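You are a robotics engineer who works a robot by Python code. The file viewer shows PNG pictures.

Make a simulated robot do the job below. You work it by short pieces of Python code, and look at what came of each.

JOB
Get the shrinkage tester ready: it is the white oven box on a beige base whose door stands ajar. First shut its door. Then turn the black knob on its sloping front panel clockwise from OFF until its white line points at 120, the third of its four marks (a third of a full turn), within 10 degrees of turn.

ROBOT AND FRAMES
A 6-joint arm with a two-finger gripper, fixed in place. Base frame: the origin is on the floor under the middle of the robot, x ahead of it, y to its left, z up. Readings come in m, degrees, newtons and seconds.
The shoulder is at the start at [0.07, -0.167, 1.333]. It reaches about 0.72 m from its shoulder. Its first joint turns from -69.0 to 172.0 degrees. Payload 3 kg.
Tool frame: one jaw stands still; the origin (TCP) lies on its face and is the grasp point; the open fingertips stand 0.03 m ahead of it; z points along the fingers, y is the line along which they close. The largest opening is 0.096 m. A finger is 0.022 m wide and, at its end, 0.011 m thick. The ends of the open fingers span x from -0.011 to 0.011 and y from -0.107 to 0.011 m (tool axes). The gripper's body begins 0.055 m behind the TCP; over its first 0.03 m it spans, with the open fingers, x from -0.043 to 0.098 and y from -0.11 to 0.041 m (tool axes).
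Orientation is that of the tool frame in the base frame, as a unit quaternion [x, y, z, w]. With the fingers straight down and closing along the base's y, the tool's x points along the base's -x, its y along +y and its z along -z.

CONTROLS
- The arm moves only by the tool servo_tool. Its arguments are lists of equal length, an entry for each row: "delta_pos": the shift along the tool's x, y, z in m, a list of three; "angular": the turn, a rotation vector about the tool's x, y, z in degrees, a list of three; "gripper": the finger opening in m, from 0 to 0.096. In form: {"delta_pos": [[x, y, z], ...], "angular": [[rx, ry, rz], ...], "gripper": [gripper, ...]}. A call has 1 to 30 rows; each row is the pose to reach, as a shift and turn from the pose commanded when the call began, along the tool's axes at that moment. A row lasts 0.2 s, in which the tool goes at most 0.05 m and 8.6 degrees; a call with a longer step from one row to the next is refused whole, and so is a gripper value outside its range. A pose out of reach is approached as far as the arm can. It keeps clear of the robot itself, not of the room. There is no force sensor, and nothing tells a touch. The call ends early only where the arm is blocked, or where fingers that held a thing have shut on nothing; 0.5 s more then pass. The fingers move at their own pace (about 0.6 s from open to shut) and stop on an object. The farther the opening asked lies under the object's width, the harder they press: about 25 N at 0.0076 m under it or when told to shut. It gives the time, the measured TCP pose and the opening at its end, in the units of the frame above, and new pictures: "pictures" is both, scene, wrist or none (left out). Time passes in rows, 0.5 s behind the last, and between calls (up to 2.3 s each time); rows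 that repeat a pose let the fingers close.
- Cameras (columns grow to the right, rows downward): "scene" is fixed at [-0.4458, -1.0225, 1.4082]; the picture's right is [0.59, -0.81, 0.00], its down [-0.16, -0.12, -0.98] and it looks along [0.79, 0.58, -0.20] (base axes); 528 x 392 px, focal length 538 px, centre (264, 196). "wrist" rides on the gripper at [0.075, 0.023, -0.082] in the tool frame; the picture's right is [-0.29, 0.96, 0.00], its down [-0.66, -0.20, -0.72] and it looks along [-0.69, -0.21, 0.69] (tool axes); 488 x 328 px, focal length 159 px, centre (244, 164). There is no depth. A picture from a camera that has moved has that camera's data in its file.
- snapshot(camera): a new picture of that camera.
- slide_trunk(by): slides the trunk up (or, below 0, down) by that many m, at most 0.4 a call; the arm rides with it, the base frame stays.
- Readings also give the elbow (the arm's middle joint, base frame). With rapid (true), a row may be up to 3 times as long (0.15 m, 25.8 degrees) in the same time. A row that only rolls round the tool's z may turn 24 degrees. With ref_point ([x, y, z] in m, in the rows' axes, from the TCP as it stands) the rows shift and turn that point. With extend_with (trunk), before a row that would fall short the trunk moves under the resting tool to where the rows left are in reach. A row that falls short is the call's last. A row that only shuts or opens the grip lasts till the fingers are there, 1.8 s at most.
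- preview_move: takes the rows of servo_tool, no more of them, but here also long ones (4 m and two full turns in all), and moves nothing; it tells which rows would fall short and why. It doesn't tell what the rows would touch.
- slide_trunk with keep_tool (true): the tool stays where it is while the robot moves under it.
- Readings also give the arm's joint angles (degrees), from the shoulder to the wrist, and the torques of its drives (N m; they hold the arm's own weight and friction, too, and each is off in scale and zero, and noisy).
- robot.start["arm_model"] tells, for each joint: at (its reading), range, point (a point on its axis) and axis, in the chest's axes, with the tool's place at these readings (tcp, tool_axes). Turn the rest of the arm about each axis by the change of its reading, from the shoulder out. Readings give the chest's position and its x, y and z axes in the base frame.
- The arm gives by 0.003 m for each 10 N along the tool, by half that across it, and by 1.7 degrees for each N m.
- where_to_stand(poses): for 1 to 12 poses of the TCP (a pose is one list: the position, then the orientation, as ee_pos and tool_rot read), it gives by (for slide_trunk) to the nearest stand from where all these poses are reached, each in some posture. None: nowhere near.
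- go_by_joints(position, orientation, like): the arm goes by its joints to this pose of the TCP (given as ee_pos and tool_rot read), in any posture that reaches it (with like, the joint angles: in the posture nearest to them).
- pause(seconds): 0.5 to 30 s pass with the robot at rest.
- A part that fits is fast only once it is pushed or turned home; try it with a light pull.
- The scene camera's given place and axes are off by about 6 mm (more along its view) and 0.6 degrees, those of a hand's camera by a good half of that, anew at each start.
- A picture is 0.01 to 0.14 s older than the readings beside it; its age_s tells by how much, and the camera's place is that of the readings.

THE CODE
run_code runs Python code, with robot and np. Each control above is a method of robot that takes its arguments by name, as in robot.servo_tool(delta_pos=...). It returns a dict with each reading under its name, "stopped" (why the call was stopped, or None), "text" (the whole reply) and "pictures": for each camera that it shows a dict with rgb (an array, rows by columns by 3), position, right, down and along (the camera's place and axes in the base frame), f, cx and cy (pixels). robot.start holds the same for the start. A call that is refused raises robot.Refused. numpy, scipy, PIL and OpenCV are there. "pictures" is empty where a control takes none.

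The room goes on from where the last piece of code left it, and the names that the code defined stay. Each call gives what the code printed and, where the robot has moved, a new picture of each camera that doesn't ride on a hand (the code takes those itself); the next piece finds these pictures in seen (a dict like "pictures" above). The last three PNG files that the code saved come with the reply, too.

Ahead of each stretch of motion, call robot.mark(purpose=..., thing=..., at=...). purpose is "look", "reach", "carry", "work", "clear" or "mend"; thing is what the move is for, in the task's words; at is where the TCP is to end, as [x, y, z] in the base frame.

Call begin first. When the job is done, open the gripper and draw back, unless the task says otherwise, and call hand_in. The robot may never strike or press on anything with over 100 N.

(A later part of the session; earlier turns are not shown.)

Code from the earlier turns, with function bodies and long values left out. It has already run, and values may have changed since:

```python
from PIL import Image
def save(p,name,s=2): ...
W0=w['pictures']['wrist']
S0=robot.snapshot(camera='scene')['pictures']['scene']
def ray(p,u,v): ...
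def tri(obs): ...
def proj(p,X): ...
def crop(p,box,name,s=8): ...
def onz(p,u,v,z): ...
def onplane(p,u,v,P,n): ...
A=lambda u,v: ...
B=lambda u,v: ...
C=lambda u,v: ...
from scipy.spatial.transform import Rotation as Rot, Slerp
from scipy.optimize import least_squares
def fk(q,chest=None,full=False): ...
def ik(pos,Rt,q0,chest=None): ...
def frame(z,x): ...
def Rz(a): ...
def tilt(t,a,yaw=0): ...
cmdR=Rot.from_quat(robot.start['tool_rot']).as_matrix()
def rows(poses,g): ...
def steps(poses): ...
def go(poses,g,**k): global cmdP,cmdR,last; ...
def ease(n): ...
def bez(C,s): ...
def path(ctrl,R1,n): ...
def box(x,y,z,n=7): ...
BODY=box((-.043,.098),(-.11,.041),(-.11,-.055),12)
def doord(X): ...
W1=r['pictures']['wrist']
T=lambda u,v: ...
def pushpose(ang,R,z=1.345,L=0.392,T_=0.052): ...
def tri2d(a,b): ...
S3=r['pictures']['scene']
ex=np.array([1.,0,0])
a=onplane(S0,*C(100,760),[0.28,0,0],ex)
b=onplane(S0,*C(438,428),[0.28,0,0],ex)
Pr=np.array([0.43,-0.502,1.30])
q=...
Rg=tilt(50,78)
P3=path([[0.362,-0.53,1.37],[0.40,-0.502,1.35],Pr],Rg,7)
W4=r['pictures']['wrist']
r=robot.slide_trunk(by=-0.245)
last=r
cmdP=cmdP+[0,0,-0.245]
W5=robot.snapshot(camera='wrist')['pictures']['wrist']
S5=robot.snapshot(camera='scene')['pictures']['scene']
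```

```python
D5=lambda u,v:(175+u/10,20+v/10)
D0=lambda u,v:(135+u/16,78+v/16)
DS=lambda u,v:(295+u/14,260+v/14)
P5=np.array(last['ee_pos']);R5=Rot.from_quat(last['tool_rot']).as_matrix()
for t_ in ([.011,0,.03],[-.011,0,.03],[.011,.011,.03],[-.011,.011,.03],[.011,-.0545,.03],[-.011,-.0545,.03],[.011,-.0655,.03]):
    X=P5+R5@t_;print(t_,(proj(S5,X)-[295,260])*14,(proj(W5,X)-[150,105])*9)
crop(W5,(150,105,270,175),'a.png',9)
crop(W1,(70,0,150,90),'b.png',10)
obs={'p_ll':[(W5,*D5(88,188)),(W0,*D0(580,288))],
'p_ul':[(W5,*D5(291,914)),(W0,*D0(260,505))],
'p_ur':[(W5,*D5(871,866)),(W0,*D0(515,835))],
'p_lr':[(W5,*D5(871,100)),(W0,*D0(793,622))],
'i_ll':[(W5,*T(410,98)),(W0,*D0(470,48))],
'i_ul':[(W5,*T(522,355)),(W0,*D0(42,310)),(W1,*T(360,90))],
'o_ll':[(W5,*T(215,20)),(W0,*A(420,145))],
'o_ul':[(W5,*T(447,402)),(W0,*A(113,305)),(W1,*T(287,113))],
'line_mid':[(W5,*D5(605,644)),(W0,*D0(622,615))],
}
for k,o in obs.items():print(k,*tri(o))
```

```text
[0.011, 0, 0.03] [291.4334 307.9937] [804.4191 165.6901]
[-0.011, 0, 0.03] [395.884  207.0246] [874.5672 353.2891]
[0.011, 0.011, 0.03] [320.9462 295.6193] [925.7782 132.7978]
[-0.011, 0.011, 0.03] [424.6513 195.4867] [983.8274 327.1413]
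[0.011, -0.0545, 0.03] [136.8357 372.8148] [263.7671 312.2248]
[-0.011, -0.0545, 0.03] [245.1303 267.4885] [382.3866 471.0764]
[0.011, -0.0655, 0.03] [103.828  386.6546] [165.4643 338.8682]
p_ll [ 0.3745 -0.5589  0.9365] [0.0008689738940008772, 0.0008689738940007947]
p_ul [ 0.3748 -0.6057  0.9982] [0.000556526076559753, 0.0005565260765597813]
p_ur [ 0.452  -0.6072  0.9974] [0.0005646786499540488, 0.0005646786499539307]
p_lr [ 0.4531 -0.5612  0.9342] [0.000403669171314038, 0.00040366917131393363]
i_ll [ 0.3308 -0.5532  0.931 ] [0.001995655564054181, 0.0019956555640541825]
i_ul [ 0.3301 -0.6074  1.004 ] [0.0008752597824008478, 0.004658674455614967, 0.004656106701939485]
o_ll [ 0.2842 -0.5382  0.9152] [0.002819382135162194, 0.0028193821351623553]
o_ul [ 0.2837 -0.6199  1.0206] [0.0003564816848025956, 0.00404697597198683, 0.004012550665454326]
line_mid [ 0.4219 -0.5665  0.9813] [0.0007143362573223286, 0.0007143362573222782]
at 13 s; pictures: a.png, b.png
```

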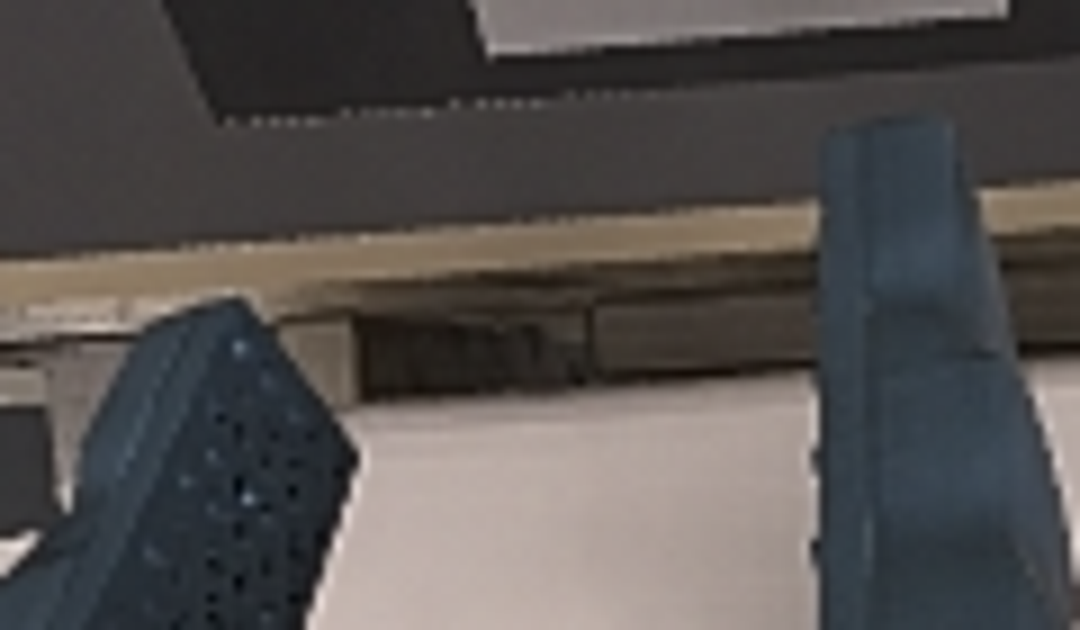

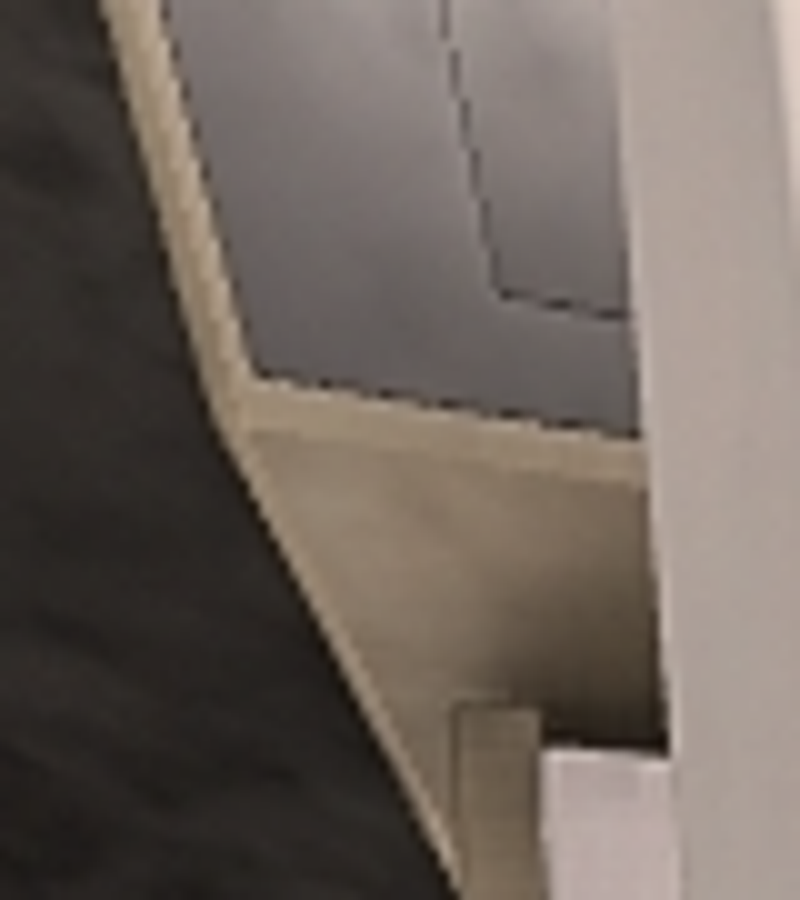

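```python
F5=lambda u,v:(150+u/9,105+v/9)
D1=lambda u,v:(70+u/10,v/10)
obs['i_ul'][2]=(W1,*D1(500,295));obs['o_ul'][2]=(W1,*D1(255,375))
obs.update({
'plinth_bot':[(S0,*C(735,468)),(W0,*B(672,270)),(W1,*D1(455,705))],
'plinth_top':[(S0,*C(740,150)),(W0,*B(515,378))],
's3':[(S0,*C(830,270)),(W0,*B(513,350))],'s4':[(S0,1346/3,937/3),(W0,*B(318,423))],'s5':[(S0,1556/3,986/3),(W0,*B(135,488))],
's1':[(S0,1247/3,1111/3),(W0,*B(530,222))],'s2':[(S0,1349/3,1141/3),(W0,*B(437,262))],
'boxbot':[(W0,*B(703,333)),(W1,*D1(540,747)),(S0,*C(725,335))],
'boxtop':[(W1,*T(400,657)),(S0,*T(1142,285))],
'doorintop':[(W1,*T(447,634)),(S0,*T(843,285))],
'doorinbot':[(S0,*C(80,88)),(W0,*A(648,455))],
'slopetop':[(S0,*C(437,435)),(W0,*A(72,303)),(W1,*D1(225,430)),(W5,*T(445,416))],
'knobtop':[(S0,*DS(560,712)),(W0,*D0(585,575)),(W5,*D5(530,651))],
})
P0=np.array(robot.start['ee_pos']);R0=Rot.from_quat(robot.start['tool_rot']).as_matrix()
known=[(W5,F5(828,130),P5,R5,[.011,0,.03],1),(W5,F5(238,295),P5,R5,[.011,-.0545,.03],-1),(W5,F5(360,458),P5,R5,[-.011,-.0545,.03],-1),
(W0,T(410,446),P0,R0,[.011,-.096,.03],-1),(W0,T(458,492),P0,R0,[-.011,-.096,.03],-1),
(S5,DS(330,312),P5,R5,[.011,0,.03],1),(S5,DS(455,200),P5,R5,[-.011,.011,.03],1),(S5,DS(272,275),P5,R5,[-.011,-.0545,.03],-1),(S5,DS(140,385),P5,R5,[.011,-.0655,.03],-1)]
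def adj(p,x):
    o=x[0:6] if p['f']<300 else x[6:12]
    M=np.c_[p['right'],p['down'],p['along']];M2=M@Rot.from_rotvec(o[3:]).as_matrix()
    q=dict(p);q.update(position=p['position']+M@o[:3],right=M2[:,0],down=M2[:,1],along=M2[:,2]);return q
def fit(obs,known):
    keys=list(obs)
    def res(x):
        r=list(x[:14]/np.array([.0035]*3+[.006]*3+[.006,.006,.012]+[.0105]*3+[.001,.001]))
        for i,k in enumerate(keys):
            for p,u,v in obs[k]: r+=list((proj(adj(p,x),x[14+3*i:17+3*i])-[u,v])/(0.4 if p['f']<300 else 0.8))
        for p,uv,P,R,t,sg in known: r+=list((proj(adj(p,x),P+R@(np.array(t)+[0,sg*x[12],x[13]]))-uv)/0.6)
        return np.array(r)
    x0=np.r_[np.zeros(14),np.concatenate([tri(obs[k])[0] for k in keys])]
    s=least_squares(res,x0,loss='soft_l1',x_scale=0.01);x=s.x
    print(x[:14],np.sqrt((s.fun**2).mean()));print(s.fun.round(1))
    return x,{k:x[14+3*i:17+3*i] for i,k in enumerate(keys)}
xc,PT=fit(obs,known)
for k in PT:print(k,PT[k])
```

```text
[-0.0018  0.0011  0.0042 -0.0041  0.0076  0.0095 -0.005   0.0044  0.0052  0.0054  0.0026  0.0141  0.0014 -0.0003] 0.6380646519079818
[-0.5  0.3  1.2 -0.7  1.3  1.6 -0.8  0.7  0.4  0.5  0.2  1.3  1.4 -0.3 -0.1 -0.1 -0.2  0.7  0.1  0.1  0.  -0.4  0.2  0.1 -0.1 -0.6  0.   0.  -0.
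 -0.  -0.1 -0.  -0.2  0.4  0.3  0.2  0.3 -1.9  0.   0.1 -0.1 -0.1 -0.4  0.5  0.6  0.1  0.3 -0.3 -0.6 -0.  -0.1 -0.1  0.   0.4 -0.4 -0.  -0.3 -0.4
  0.7 -0.1  0.8 -0.9  0.2 -0.8 -0.2  0.2 -0.1  0.2  0.1 -0.1  0.  -0.1  0.2 -0.3  0.1 -0.3 -0.5  0.4 -0.2  0.6 -0.2  0.2 -0.1  0.2  0.6  0.3 -0.4
  1.1 -0.4  0.8  0.1  0.3 -0.   0.6 -0.  -0.   0.  -0.1 -0.9  0.5 -0.2  0.5 -0.5  0.3 -0.5 -1.9  0.7 -0.8  0.6  0.5  0.9 -0.8  0.2  1.2 -0.5 -0.2
 -0.4  0.4 -0.5  0.7  0.2  0.9 -0.6 -3.   1.3 -1.4  0.  -0.3  0.9 -0.7  0.6 -0.5 -0.4  0.9]
p_ll [ 0.3786 -0.5508  0.9461]
p_ul [ 0.378  -0.5975  1.0029]
p_ur [ 0.4516 -0.5977  1.0035]
p_lr [ 0.452  -0.5497  0.9472]
i_ll [ 0.3365 -0.5468  0.9388]
i_ul [ 0.3352 -0.6035  1.007 ]
o_ll [ 0.2912 -0.5339  0.9219]
o_ul [ 0.2896 -0.617   1.0228]
line_mid [ 0.4233 -0.5579  0.9888]
plinth_bot [ 0.3017 -0.6904  1.031 ]
plinth_top [ 0.3012 -0.6912  1.1083]
s3 [ 0.2988 -0.7128  1.0841]
s4 [ 0.2982 -0.8049  1.0844]
s5 [ 0.2966 -0.8982  1.0846]
s1 [ 0.278  -0.7669  0.9903]
s2 [ 0.2783 -0.8171  0.9907]
boxbot [ 0.3199 -0.6791  1.0528]
boxtop [ 0.3181 -0.6822  1.3913]
doorintop [ 0.3781 -0.4635  1.3922]
doorinbot [ 0.3844 -0.4556  1.0508]
slopetop [ 0.2829 -0.6242  1.0289]
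knobtop [ 0.4152 -0.5607  0.9876]
at 13 s; pictures: none, as the robot has not moved
```

```python
K=PT['knobtop'];nk=-Rg[:,2]
Wc=adj(W5,xc)
for uv in((368,610),(682,620),(515,447),(560,790),(510,495)):
    X=onplane(Wc,*D5(*uv),K-0.003*nk,nk);print(uv,np.linalg.norm(np.cross(X-K,nk)))
bias=np.array(last['ee_pos'])-cmdP;print(bias)
Pt=K+0.022*Rg[:,1]+(0.03+0.008)*nk
print(Pt)
robot.mark(purpose='reach',thing='black knob',at=(K+0.016*Rg[:,1]+0.016*nk).tolist())
r=go(path([Pt-bias+0.018*nk,Pt-bias],Rg,5),0.048,pictures='both')
W6=r['pictures']['wrist'];S6=r['pictures']['scene'];P6=np.array(r['ee_pos']);R6=Rot.from_quat(r['tool_rot']).as_matrix()
W6=robot.snapshot(camera='wrist')['pictures']['wrist']
save(W6,'w6.png',3);crop(W6,(155,60,285,180),'a.png',9);crop(S6,(300,275,360,335),'c.png',16)
```

```text
(368, 610) 0.01650056921905939
(682, 620) 0.015804152611338235
(515, 447) 0.017381121709942934
(560, 790) 0.015970264081482506
(510, 495) 0.013331207705027003
[-0.0002  0.0027  0.003 ]
[ 0.4368 -0.5287  1.0085]
time_s: 14.8
ee_pos: [0.4373, -0.5305, 1.0058]
tool_rot: [0.57, 0.705, -0.328, 0.266]
finger_gap: 0.0478
joint angles: [-32.7, 137.4, 0.0, 71.7, -90.4, 68.4, -95.4]
joint torques: [7.78, 9.84, -0.04, -5.19, -0.38, 0.1, -0.19]
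elbow: [0.1986, -0.3436, 1.2338]
joints allow a turn about the tool's z of: [260.0, -70.0]
trunk travel left (down, up): [-0.665, 0.275]
chest position: [0.0006, -0.0036, 1.0878]
chest axes: [[1.0, 0.0, -0.0006], [0.0, 1.0, 0.0027], [0.0006, -0.0027, 1.0]]
err [0.0003 0.0009 0.0003] [-0.0736  0.0323 -0.0577]
at 15 s; pictures: scene, w6.png, a.png, c.png
```

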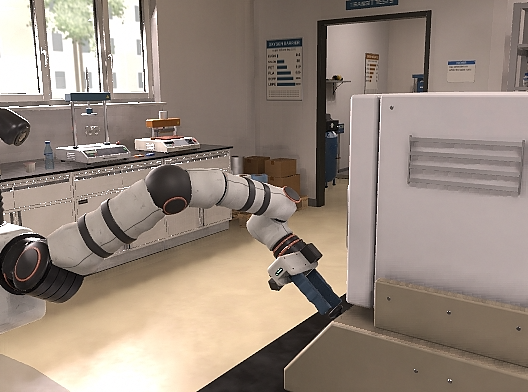

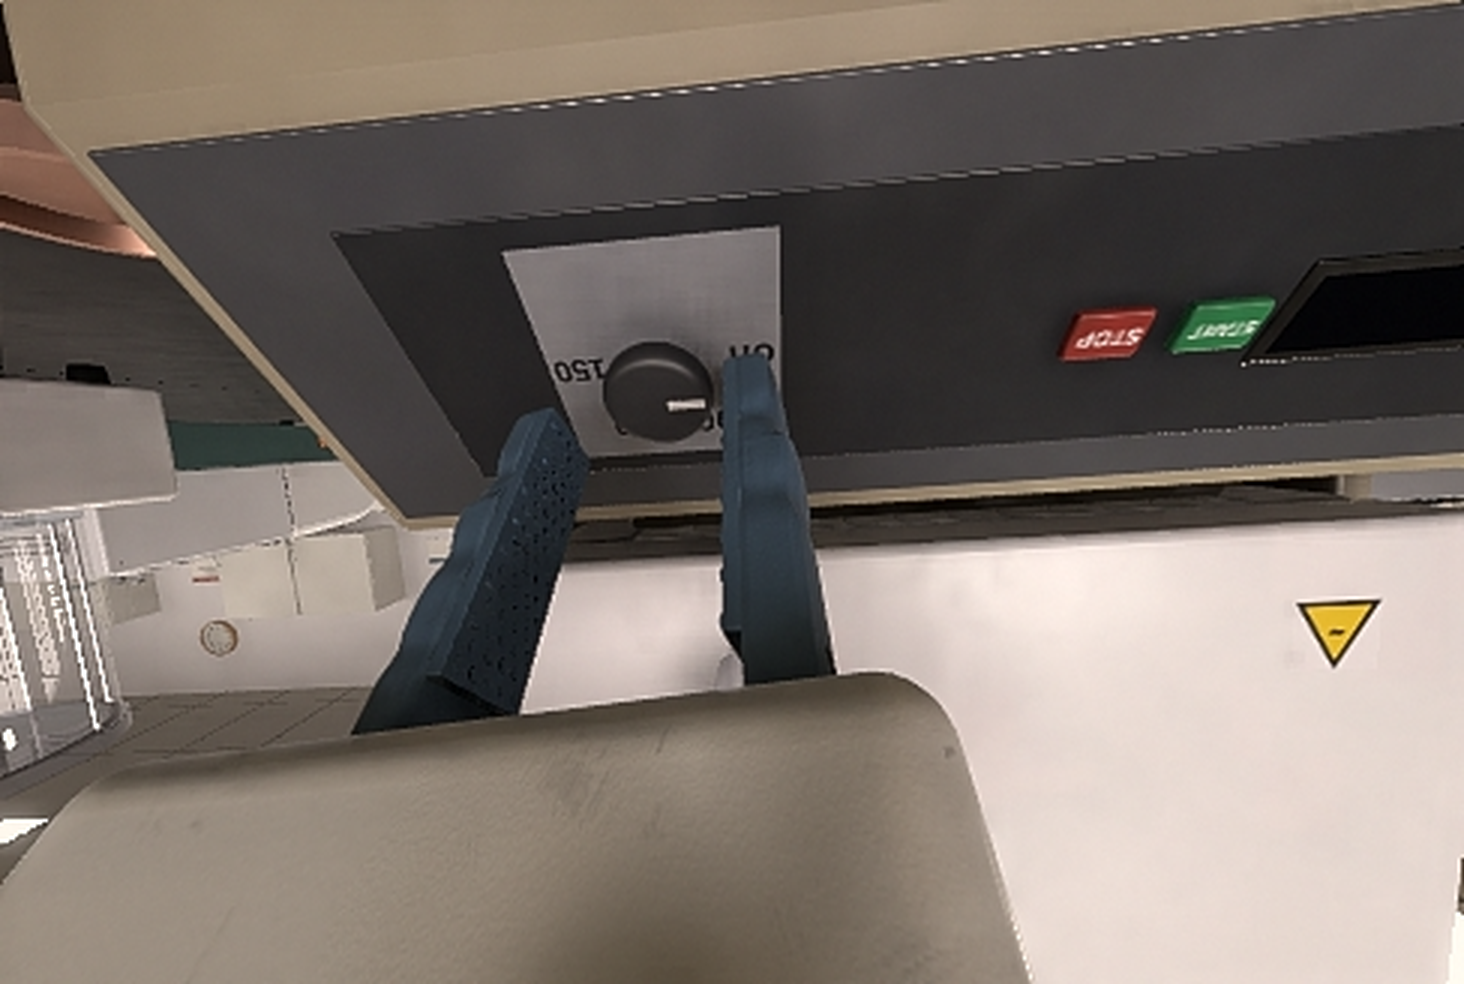

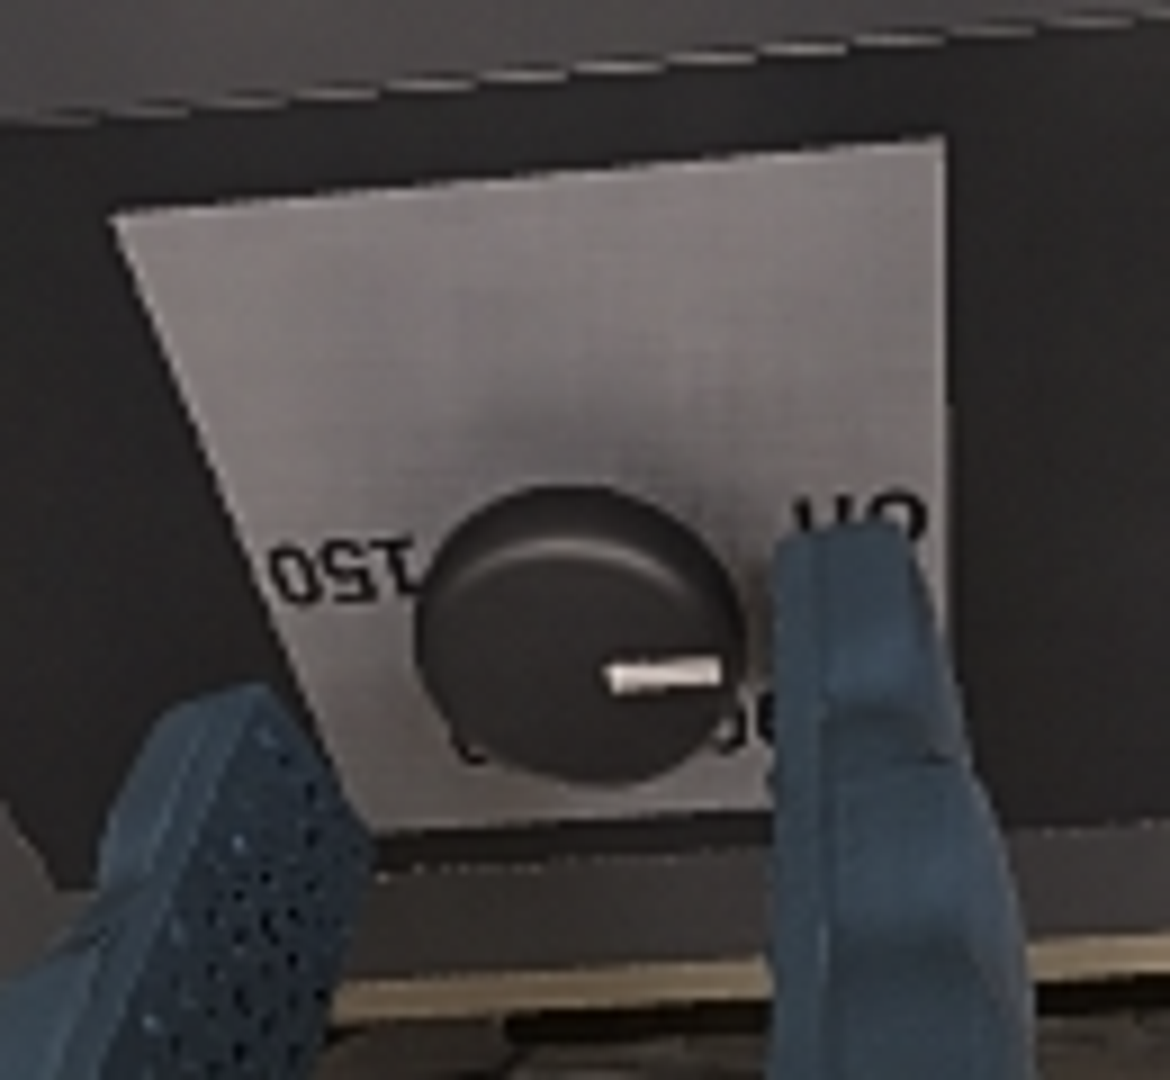

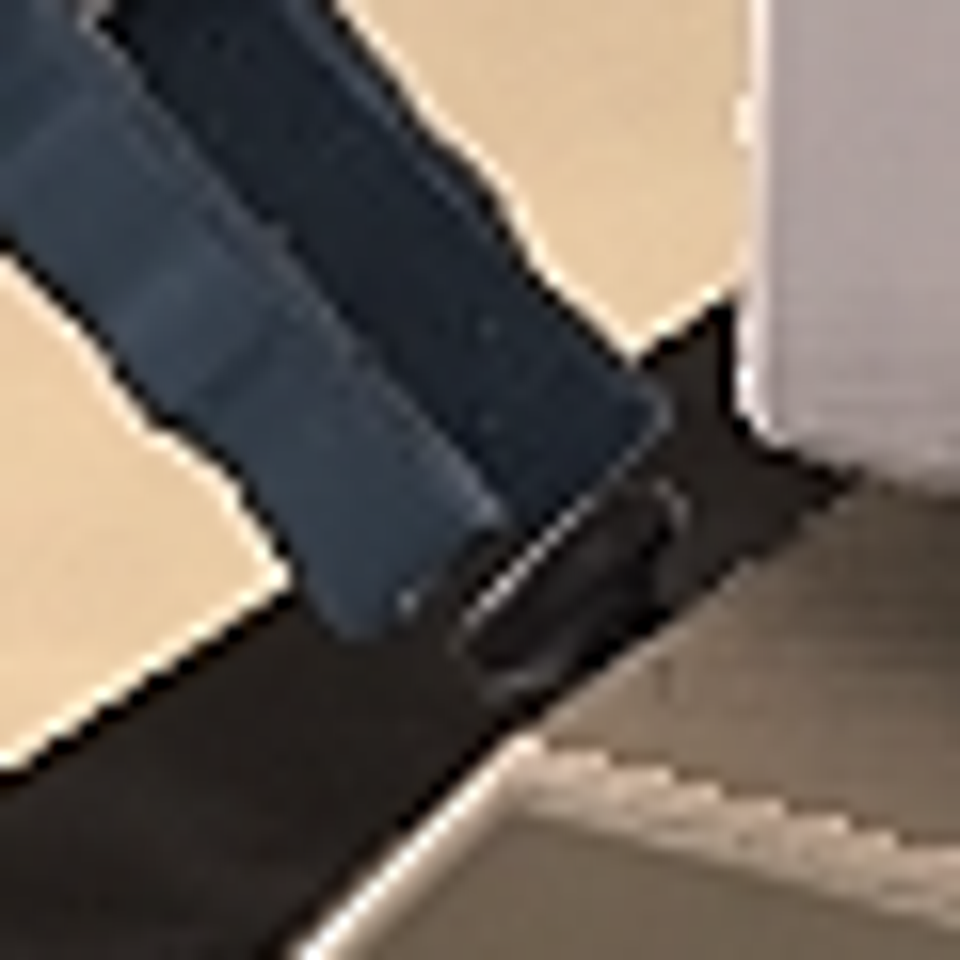

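```python
D6=lambda u,v:(155+u/9,60+v/9)
E6=lambda u,v:(300+u/16,275+v/16)
obs['p_ll'].append((W6,*D6(108,215)));obs['p_lr'].append((W6,*D6(946,136)))
obs['i_ll'].append((W6,*T(332,235)));obs['i_ul'].append((W6,*D6(58,892)));obs['o_ll'].append((W6,*T(88,153)));obs['o_ul'].append((W6,*T(407,519)))
obs['line_mid'].append((W6,*D6(665,674)))
obs['tri_tip']=[(W5,*T(1281,535)),(W6,*T(1334,666))];obs['tri_l']=[(W5,*T(1248,477)),(W6,*T(1297,604))]
obs['disp']=[(W5,*T(1185,233)),(W6,*T(1241,365))];obs['stop']=[(W5,*T(1029,226)),(W6,*T(1059,361))]
known+= [(W6,D6(262,683),P6,R6,[.011,-.0478,.03],-1),(W6,D6(378,845),P6,R6,[-.011,-.0478,.03],-1),(S6,E6(672,410),P6,R6,[-.011,.011,.03],1),(S6,E6(345,640),P6,R6,[.011,-.0588,.03],-1)]
xc,PT=fit(obs,known)
for k in ('p_ll','p_ul','p_ur','p_lr','line_mid','knobtop','tri_tip'):print(k,PT[k],R6.T@(PT[k]-P6))
Q=np.array([PT[k] for k in('p_ll','p_ul','p_ur','p_lr')]);Cp=Q.mean(0)
Q2=np.array([PT[k] for k in('p_ll','p_ul','p_ur','p_lr','i_ll','i_ul','disp')]);n_=np.linalg.svd(Q2-Q2.mean(0))[2][2];n_*=np.sign(n_[2])
print('centre',Cp,R6.T@(Cp-P6),'n',n_,np.degrees(np.arctan2(n_[1],n_[2])))
from PIL import ImageDraw
def overlay(p,box_,s,name,curves):
    im=Image.fromarray(p['rgb']).crop(box_);im=im.resize((im.width*s,im.height*s),Image.BICUBIC).point(lambda v:min(255,int(v*1.6)));d=ImageDraw.Draw(im);q=adj(p,xc)
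    for c,col in curves:
        d.line([tuple((proj(q,X)-box_[:2])*s) for X in c],fill=col,width=1)
    im.save(name)
e1=ex-n_*(ex@n_);e1/=np.linalg.norm(e1);e2=np.cross(n_,e1)
circ=lambda c,r_:[c+r_*(np.cos(a)*e1+np.sin(a)*e2) for a in np.linspace(0,2*np.pi,60)]
hk=(PT['line_mid']-Cp)@n_;print('h',hk,(PT['line_mid']-Cp)@e1,(PT['line_mid']-Cp)@e2)
cv=[(circ(Cp+hk*n_,0.0145),'red'),(circ(Cp+0.006*n_,0.016),'lime')]
overlay(W6,(185,100,255,165),12,'a.png',cv);overlay(W5,(195,50,260,110),12,'b.png',cv);overlay(S5,(315,290,360,335),16,'c.png',cv)
```

```text
[-0.0016 -0.0002  0.0063 -0.0053  0.0043  0.0088 -0.007   0.0055  0.0052  0.0051  0.0048  0.0105  0.0013  0.    ] 0.7436993589779584
[-0.5 -0.   1.8 -0.9  0.7  1.5 -1.2  0.9  0.4  0.5  0.5  1.   1.3  0.  -0.9 -0.2 -0.1  0.6  0.5  0.1  0.2  0.1  0.  -0.5  0.3  0.1 -0.2 -1.  -0.3
 -0.3 -0.5 -0.3  0.4  0.3 -0.7  0.9  0.4  0.9  0.2 -0.7 -0.1  1.   0.2 -1.9 -0.2 -0.3  0.6 -0.4 -0.4  0.5 -0.2  1.1  0.2 -0.4  1.1  0.8  0.2  0.
 -0.1  0.  -0.8 -0.7 -0.5  0.2  0.3  0.2  0.3 -0.2 -0.4 -0.1 -0.4 -0.5  1.  -0.2  0.8 -0.9  0.2 -0.8 -0.2  0.2 -0.1  0.2  0.  -0.   0.  -0.   0.2
 -0.2  0.1 -0.3 -0.5  0.4 -0.2  0.6 -0.2  0.2 -0.1  0.3  0.5  0.2 -0.3  0.9 -0.5  0.7  0.1  0.5 -0.   0.9 -0.  -0.   0.  -0.  -0.8  0.4 -0.2  0.5
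 -0.5  0.1 -0.6 -2.   0.8 -1.1  0.7  0.5  0.7 -0.9  0.   1.1 -0.4 -0.3  1.  -0.3 -0.8  0.3  0.4 -0.1 -0.4  0.1  0.1 -0.1 -0.1  0.1 -1.5  0.2  1.
 -0.2 -0.2  1.1 -1.4  1.6 -0.2  2.1 -2.  -2.   0.3 -0.2 -0.6 -0.9  0.3 -1.2  0.2 -1.1 -0.8  0.2  0.9 -2.3  1.6 -1.   2.   0.4  1.2  1.5]
p_ll [ 0.3784 -0.5514  0.9462] [ 0.0437 -0.0509  0.0543]
p_ul [ 0.3779 -0.5982  1.0025] [-0.0277 -0.0667  0.0539]
p_ur [ 0.451  -0.5984  1.0031] [-0.0435  0.0046  0.0537]
p_lr [ 0.4514 -0.5515  0.9467] [0.0281 0.0204 0.0541]
line_mid [ 0.4228 -0.558   0.9888] [-0.0016 -0.0152  0.032 ]
knobtop [ 0.415  -0.5617  0.9872] [-0.0011 -0.0231  0.0358]
tri_tip [ 0.6807 -0.6296  1.1152] [-0.1951  0.2072  0.0057]
centre [ 0.4147 -0.5749  0.9746] [ 0.0001 -0.0232  0.054 ] n [-0.0068  0.7659  0.6429] 49.99287997734335
h 0.021973548730790167 0.008329553422662467 -3.5764627065991544e-05
at 15 s; pictures: a.png, b.png, c.png
```

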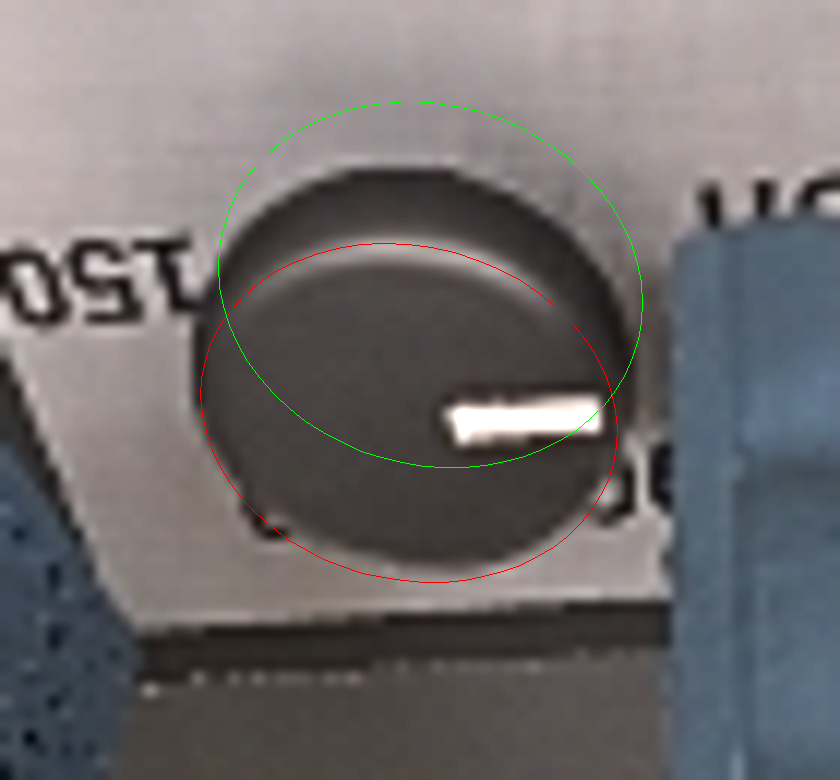

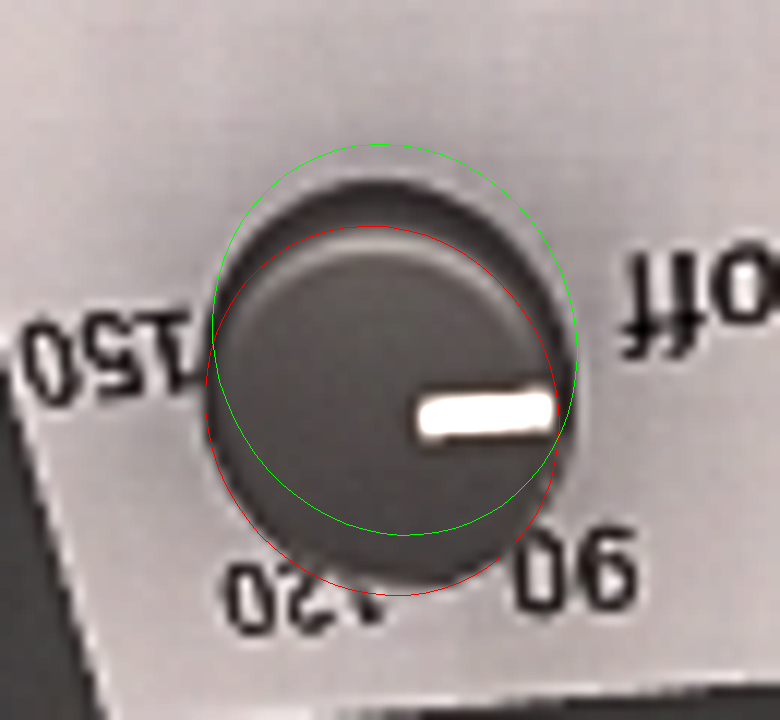

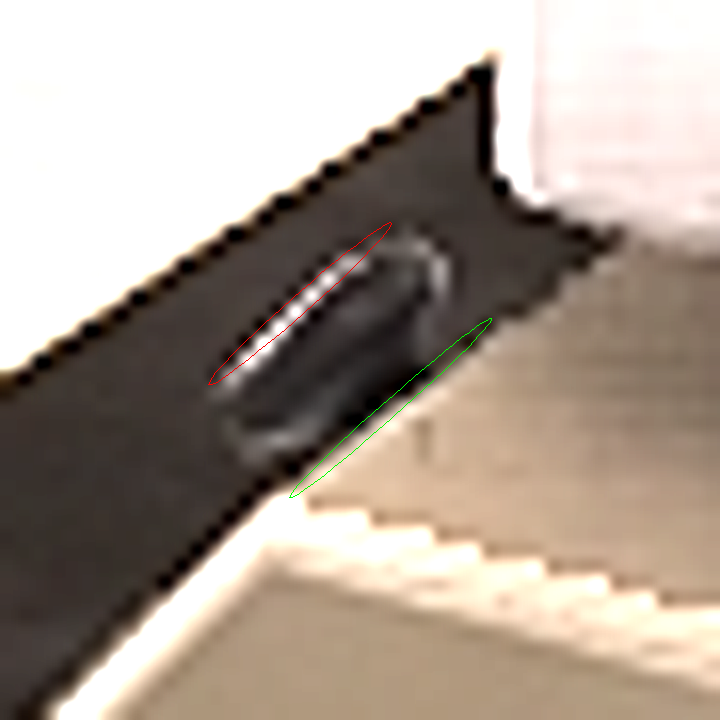

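```python
bias=P6-cmdP
Pg=cmdP+cmdR@np.array([0.0,-0.0067,0.017])
Pth=path([cmdP+cmdR@np.array([0,-0.002,0.014]),Pg],Rg,4)
r=go(Pth+[Pth[-1]],[0.048,0.044,0.040,0.037,0.0],pictures='both')
W7=robot.snapshot(camera='wrist')['pictures']['wrist'];S7=r['pictures']['scene'];P7=np.array(r['ee_pos']);R7=Rot.from_quat(r['tool_rot']).as_matrix()
print(R7.T@(Cp-P7))
overlay(W7,(155,70,285,190),8,'a.png',cv[:1]);crop(S7,(255,220,375,340),'c.png',8)
```

```text
time_s: 16.5
ee_pos: [0.4307, -0.5441, 0.9972]
tool_rot: [0.57, 0.704, -0.329, 0.267]
finger_gap: 0.0314
joint angles: [-33.1, 135.0, 0.0, 71.0, -92.7, 67.4, -95.6]
joint torques: [8.06, 10.61, 0.07, -5.12, -0.31, -0.48, -0.26]
elbow: [0.1947, -0.3529, 1.2251]
joints allow a turn about the tool's z of: [260.0, -70.0]
trunk travel left (down, up): [-0.665, 0.275]
chest position: [-0.0013, -0.0027, 1.0876]
chest axes: [[1.0, -0.0003, 0.0001], [0.0003, 1.0, 0.0026], [-0.0002, -0.0026, 1.0]]
err [0.0003 0.0012 0.0015] [-0.0207 -0.1442  0.0148]
[ 0.001  -0.0162  0.0381]
at 17 s; pictures: scene, a.png, c.png
```

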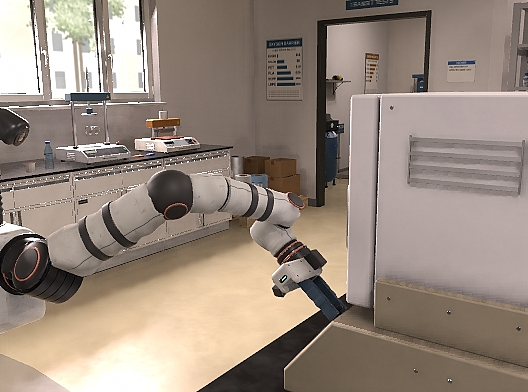

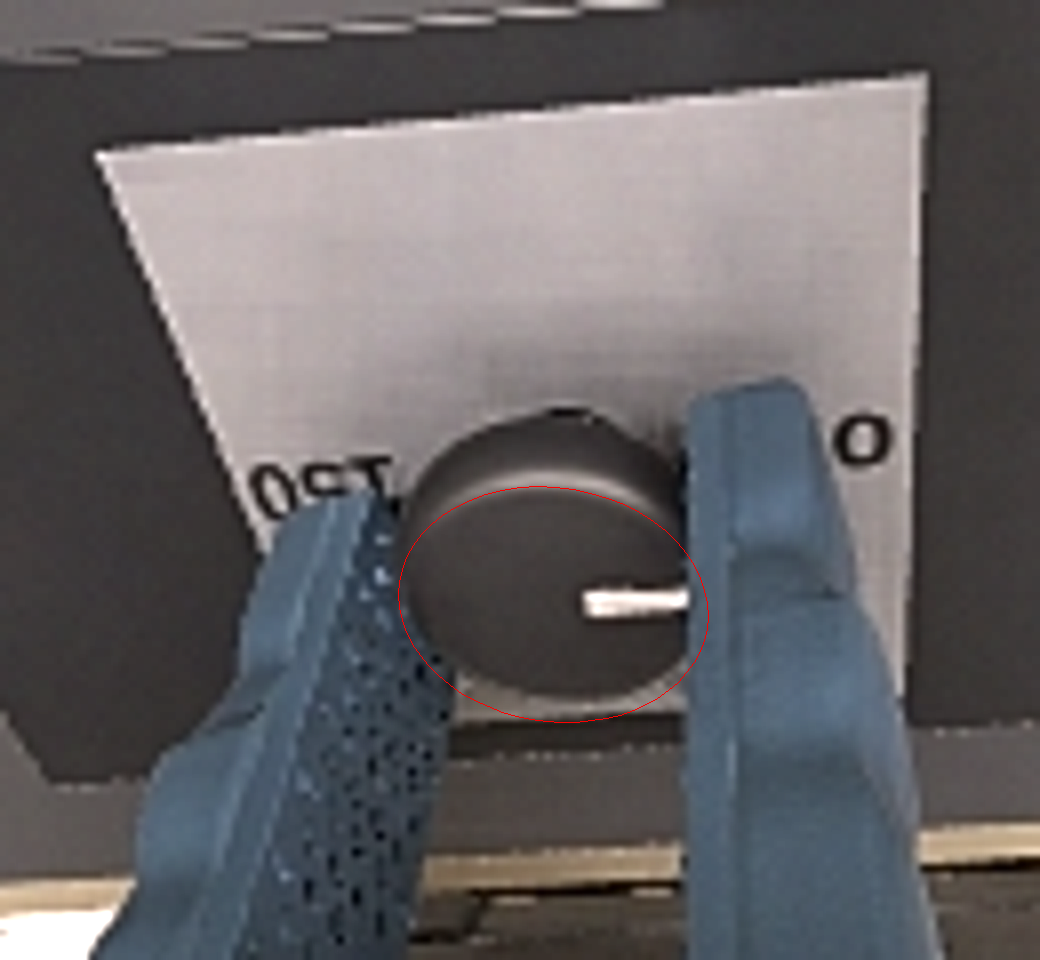

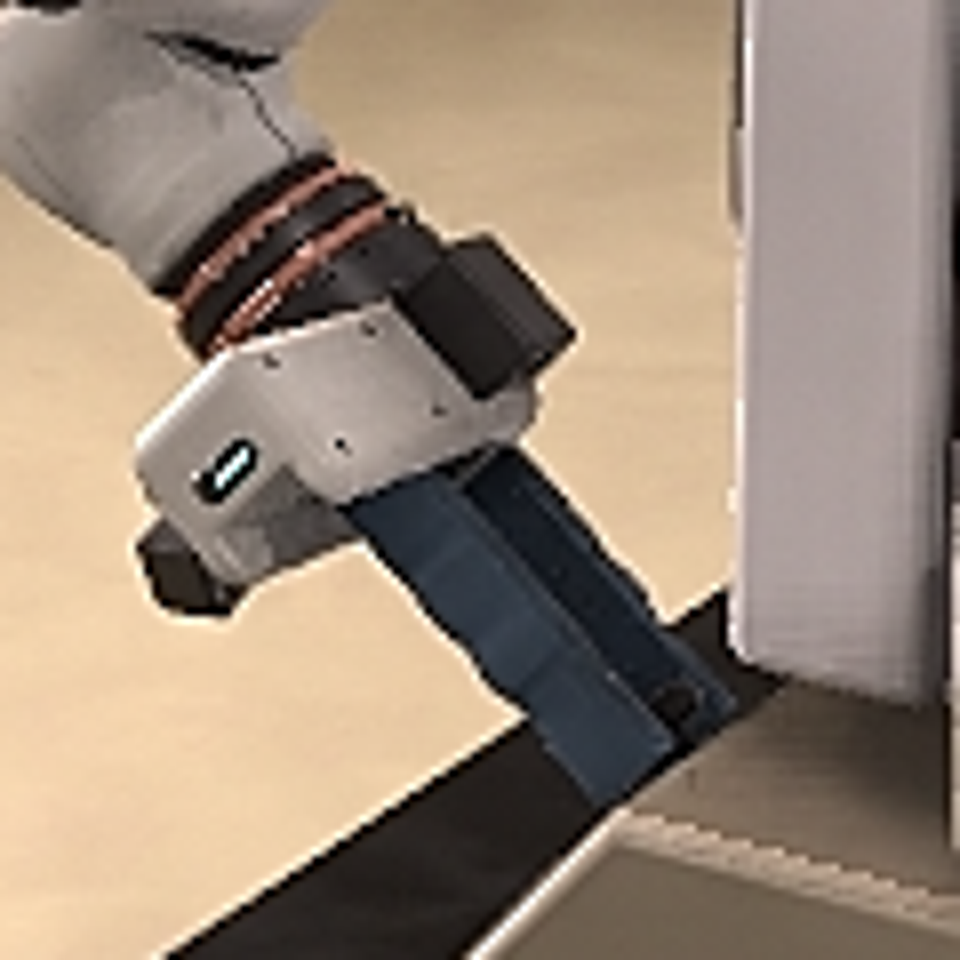

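```python
ref=np.array([0.001,-0.0158,0.0])
def turn(a,n):
    c=cmdP+cmdR@ref
    return [(c-(cmdR@Rz(a*s))@ref,cmdR@Rz(a*s)) for s in ease(n)]
PT_=turn(120,18);print(steps(PT_))
hd=np.array([[0.421,-0.58,z] for z in np.linspace(1.10,1.25,16)])
print('handle clearance',min(np.linalg.norm((p+BODY@R.T)[:,None]-hd,axis=2).min() for p,R in PT_))
pv=robot.preview_move(**rows(PT_,0.0))['text'];print(pv)
if 'every row' in pv:
    robot.mark(purpose='work',thing='black knob',at=PT_[-1][0].tolist())
    r=go(PT_,0.0)
    W8=robot.snapshot(camera='wrist')['pictures']['wrist'];P8=np.array(r['ee_pos']);R8=Rot.from_quat(r['tool_rot']).as_matrix()
    print(R8.T@(Cp-P8));save(W8,'w8.png',3)
    overlay(W8,(155,70,285,190),8,'a.png',cv[:1])
```

```text
(np.float64(0.0022949154057372197), np.float64(8.312757201646116))
handle clearance 0.03181545016057251
every row is in reach
time_s: 20.5
ee_pos: [0.4105, -0.5542, 1.0108]
tool_rot: [0.894, -0.14, 0.066, 0.421]
finger_gap: 0.0314
joint angles: [-25.0, 129.4, 0.0, 75.3, -99.4, 71.4, 22.6]
joint torques: [7.09, 10.5, 0.04, -4.41, 0.2, -0.21, 0.1]
elbow: [0.1642, -0.3705, 1.2283]
joints allow a turn about the tool's z of: [150.0, -190.0]
trunk travel left (down, up): [-0.665, 0.275]
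chest position: [-0.0001, -0.0038, 1.087]
chest axes: [[1.0, 0.0001, -0.0004], [-0.0001, 1.0, 0.0026], [0.0004, -0.0026, 1.0]]
err [0.0016 0.002  0.0021] [-0.411   0.1405 -0.1962]
[-0.0005 -0.0153  0.039 ]
at 20 s; pictures: scene, w8.png, a.png
```

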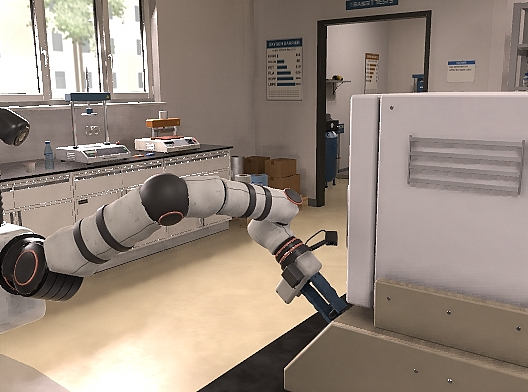

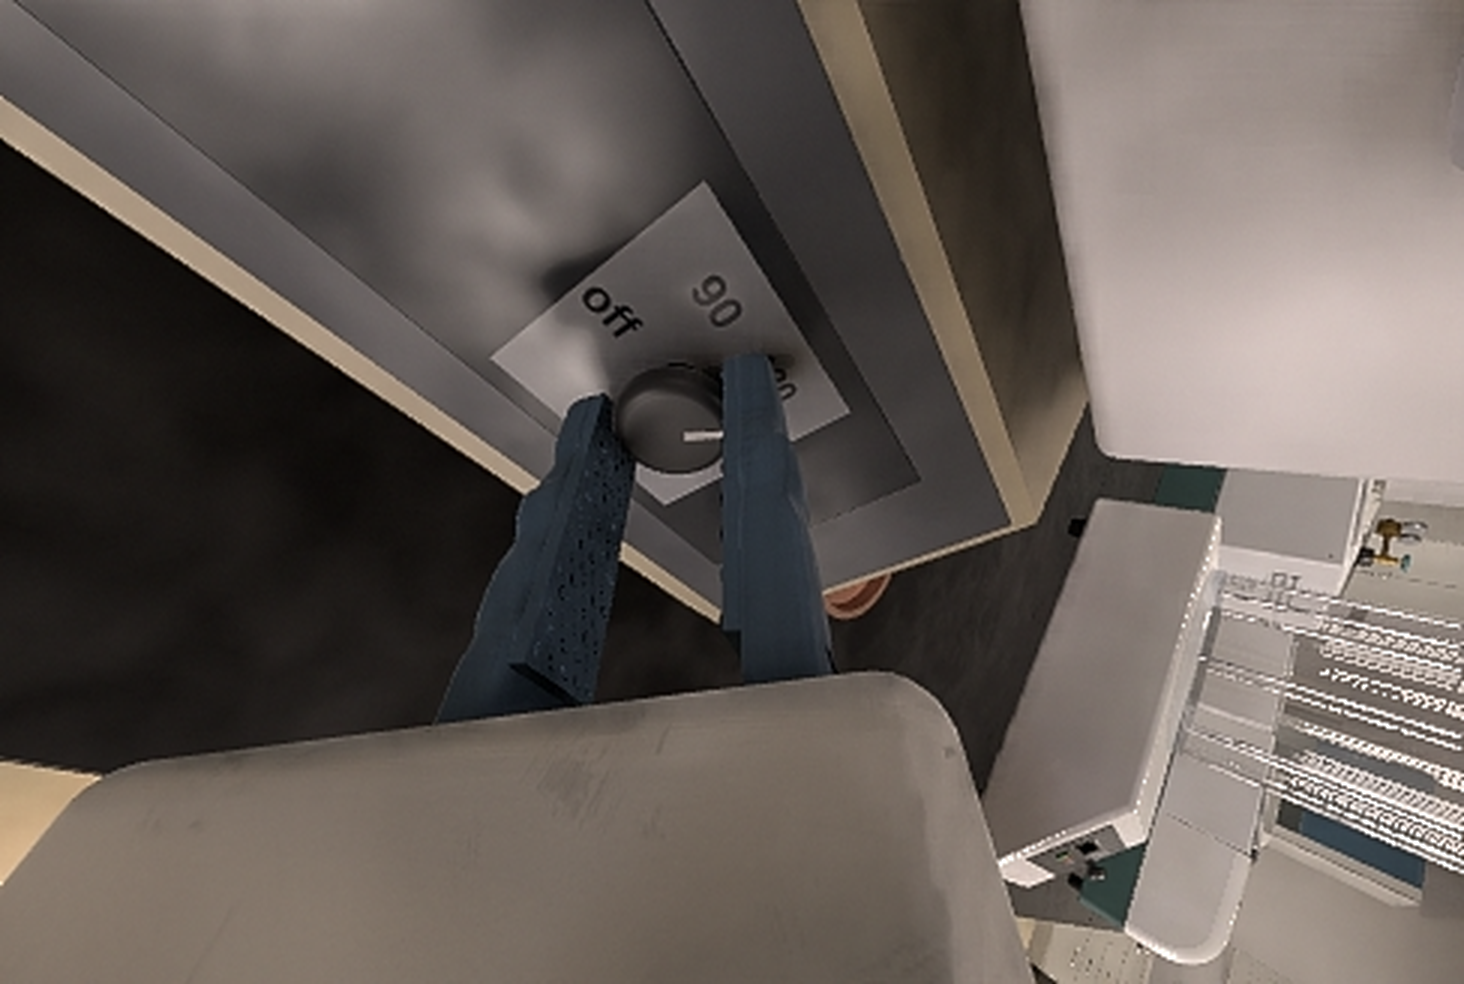

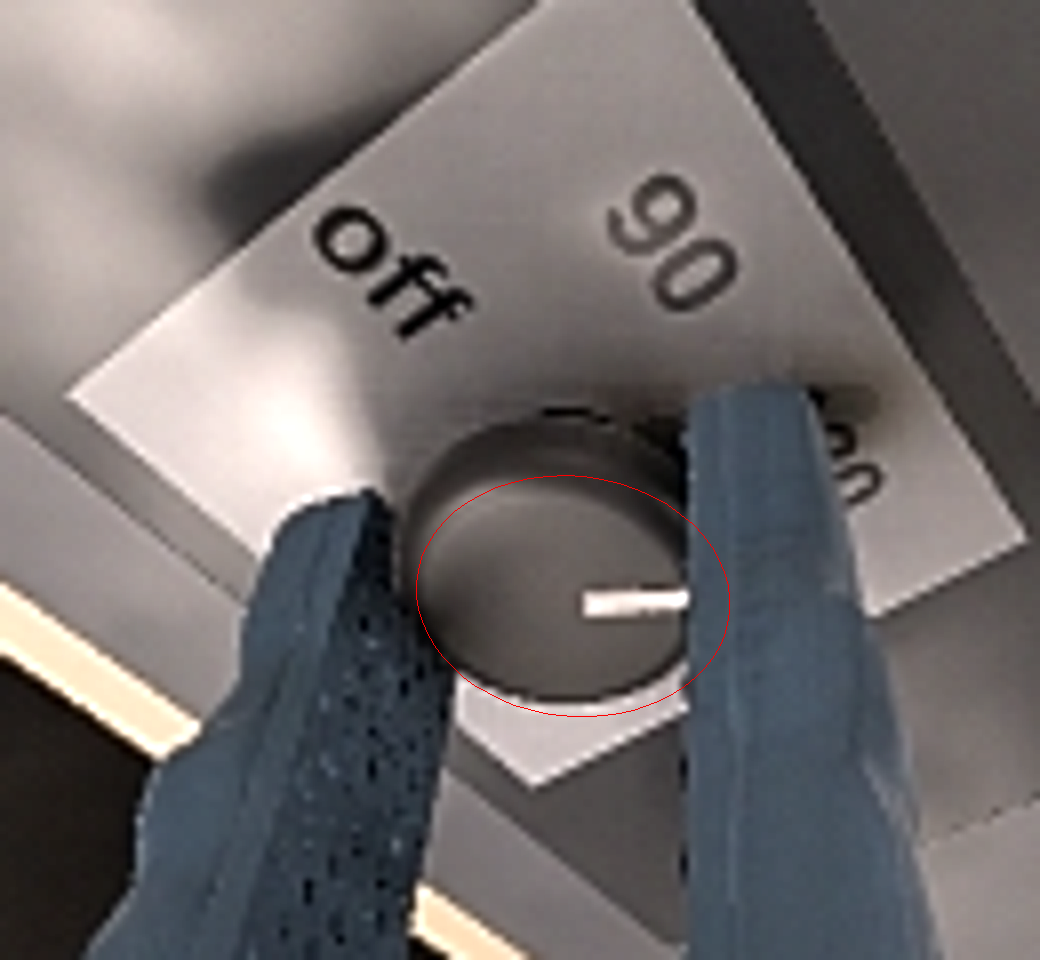

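```python
Pb=cmdP+cmdR@np.array([0,0.006,-0.11])+[-0.015,0,0]
Pth=[(cmdP.copy(),cmdR.copy())]+[(cmdP+cmdR@np.array([0,0.004,-0.003]),cmdR.copy())]+path([cmdP+cmdR@np.array([0,0.01,-0.05]),Pb],cmdR,6)
Pth[2]=(Pth[2][0]+cmdR@np.array([0,0.003,0]),Pth[2][1]);Pth[3]=(Pth[3][0]+cmdR@np.array([0,0.0015,0]),Pth[3][1])
g=[0.05,0.055,0.065,0.08,0.096,0.096,0.096,0.096]
pv=robot.preview_move(**rows(Pth,g))['text'];print(pv,steps(Pth))
print('handle clearance',min(np.linalg.norm((p+BODY@R.T)[:,None]-hd,axis=2).min() for p,R in Pth))
if 'every row' in pv:
    robot.mark(purpose='clear',thing='black knob',at=Pb.tolist())
    r=go(Pth,g)
    W9=robot.snapshot(camera='wrist')['pictures']['wrist'];S9=robot.snapshot(camera='scene')['pictures']['scene'];save(W9,'w9.png',3)
    import cv2
    def rect(p,h):
        q=adj(p,xc);s=np.linspace(-.042,.042,504);U,V=np.meshgrid(s,s)
        up=e2*np.sign(e2[2]);X=Cp+h*n_-U[...,None]*e1-V[...,None]*up;d=X-q['position'];z=d@q['along']
        return cv2.remap(p['rgb'],(q['cx']+q['f']*(d@q['right'])/z-.5).astype('f4'),(q['cy']+q['f']*(d@q['down'])/z-.5).astype('f4'),cv2.INTER_CUBIC)
    ims=[]
    for p in (W5,W9):
        im=rect(p,0.021);gray=im.mean(2);yy,xx=np.mgrid[:504,:504];m=(gray>170)&((xx-252)**2+(yy-252)**2<80**2)
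        pts_=np.c_[xx[m],yy[m]].astype(float);c=pts_.mean(0);v=np.linalg.svd(pts_-c,full_matrices=False)[2][0];v*=np.sign(v@(c-252))
        print('line angle cw from up',np.degrees(np.arctan2(v[0],-v[1])),np.degrees(np.arctan2(c[0]-252,252-c[1])))
        b=rect(p,0);mk=(xx-252)**2+(yy-252)**2<96**2;b[mk]=im[mk];ims.append(b)
    Image.fromarray(np.hstack(ims)).save('rect.png')
    for S in (S3,S9):print(S['rgb'][106:110,346:386].mean((0,2)).round(0))
```

```text
every row is in reach (np.float64(0.0231572155186514), np.float64(1.4810846025678134e-14))
handle clearance 0.036973958212904584
time_s: 22.8
ee_pos: [0.3933, -0.4725, 1.0869]
tool_rot: [0.896, -0.141, 0.066, 0.415]
finger_gap: 0.096
joint angles: [-11.7, 139.5, 0.0, 87.7, -90.6, 82.3, 24.6]
joint torques: [5.93, 8.97, 0.08, -5.69, -0.15, -0.05, 0.08]
elbow: [0.1399, -0.3376, 1.2779]
joints allow a turn about the tool's z of: [140.0, -190.0]
trunk travel left (down, up): [-0.665, 0.275]
chest position: [0.0, -0.0033, 1.087]
chest axes: [[1.0, 0.0, -0.0004], [0.0, 1.0, 0.0022], [0.0004, -0.0022, 1.0]]
err [0.0012 0.0031 0.0031] [ 0.2926 -0.02   -0.0807]
line angle cw from up -89.15944145801016 -86.5717769039774
line angle cw from up 32.91460356276928 52.30365042410441
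[ 67.  81.  93.  80. 148. 236. 155. 157. 161. 161. 161. 161. 162. 161. 162. 161. 161. 160. 160. 161. 160. 160. 160. 162. 162. 162. 164. 167. 156.
 153. 143. 122.  75.  11. 247. 160. 155. 159. 160. 160.]
[142. 141. 141. 128. 181. 250. 166. 167. 171. 171. 172. 172. 172. 173. 173. 172. 172. 171. 172. 172. 172. 171. 172. 171. 172. 172. 173. 176. 164.
 158. 149. 126.  74.  12. 255. 172. 166. 170. 171. 171.]
at 23 s; pictures: scene, w9.png, rect.png
```

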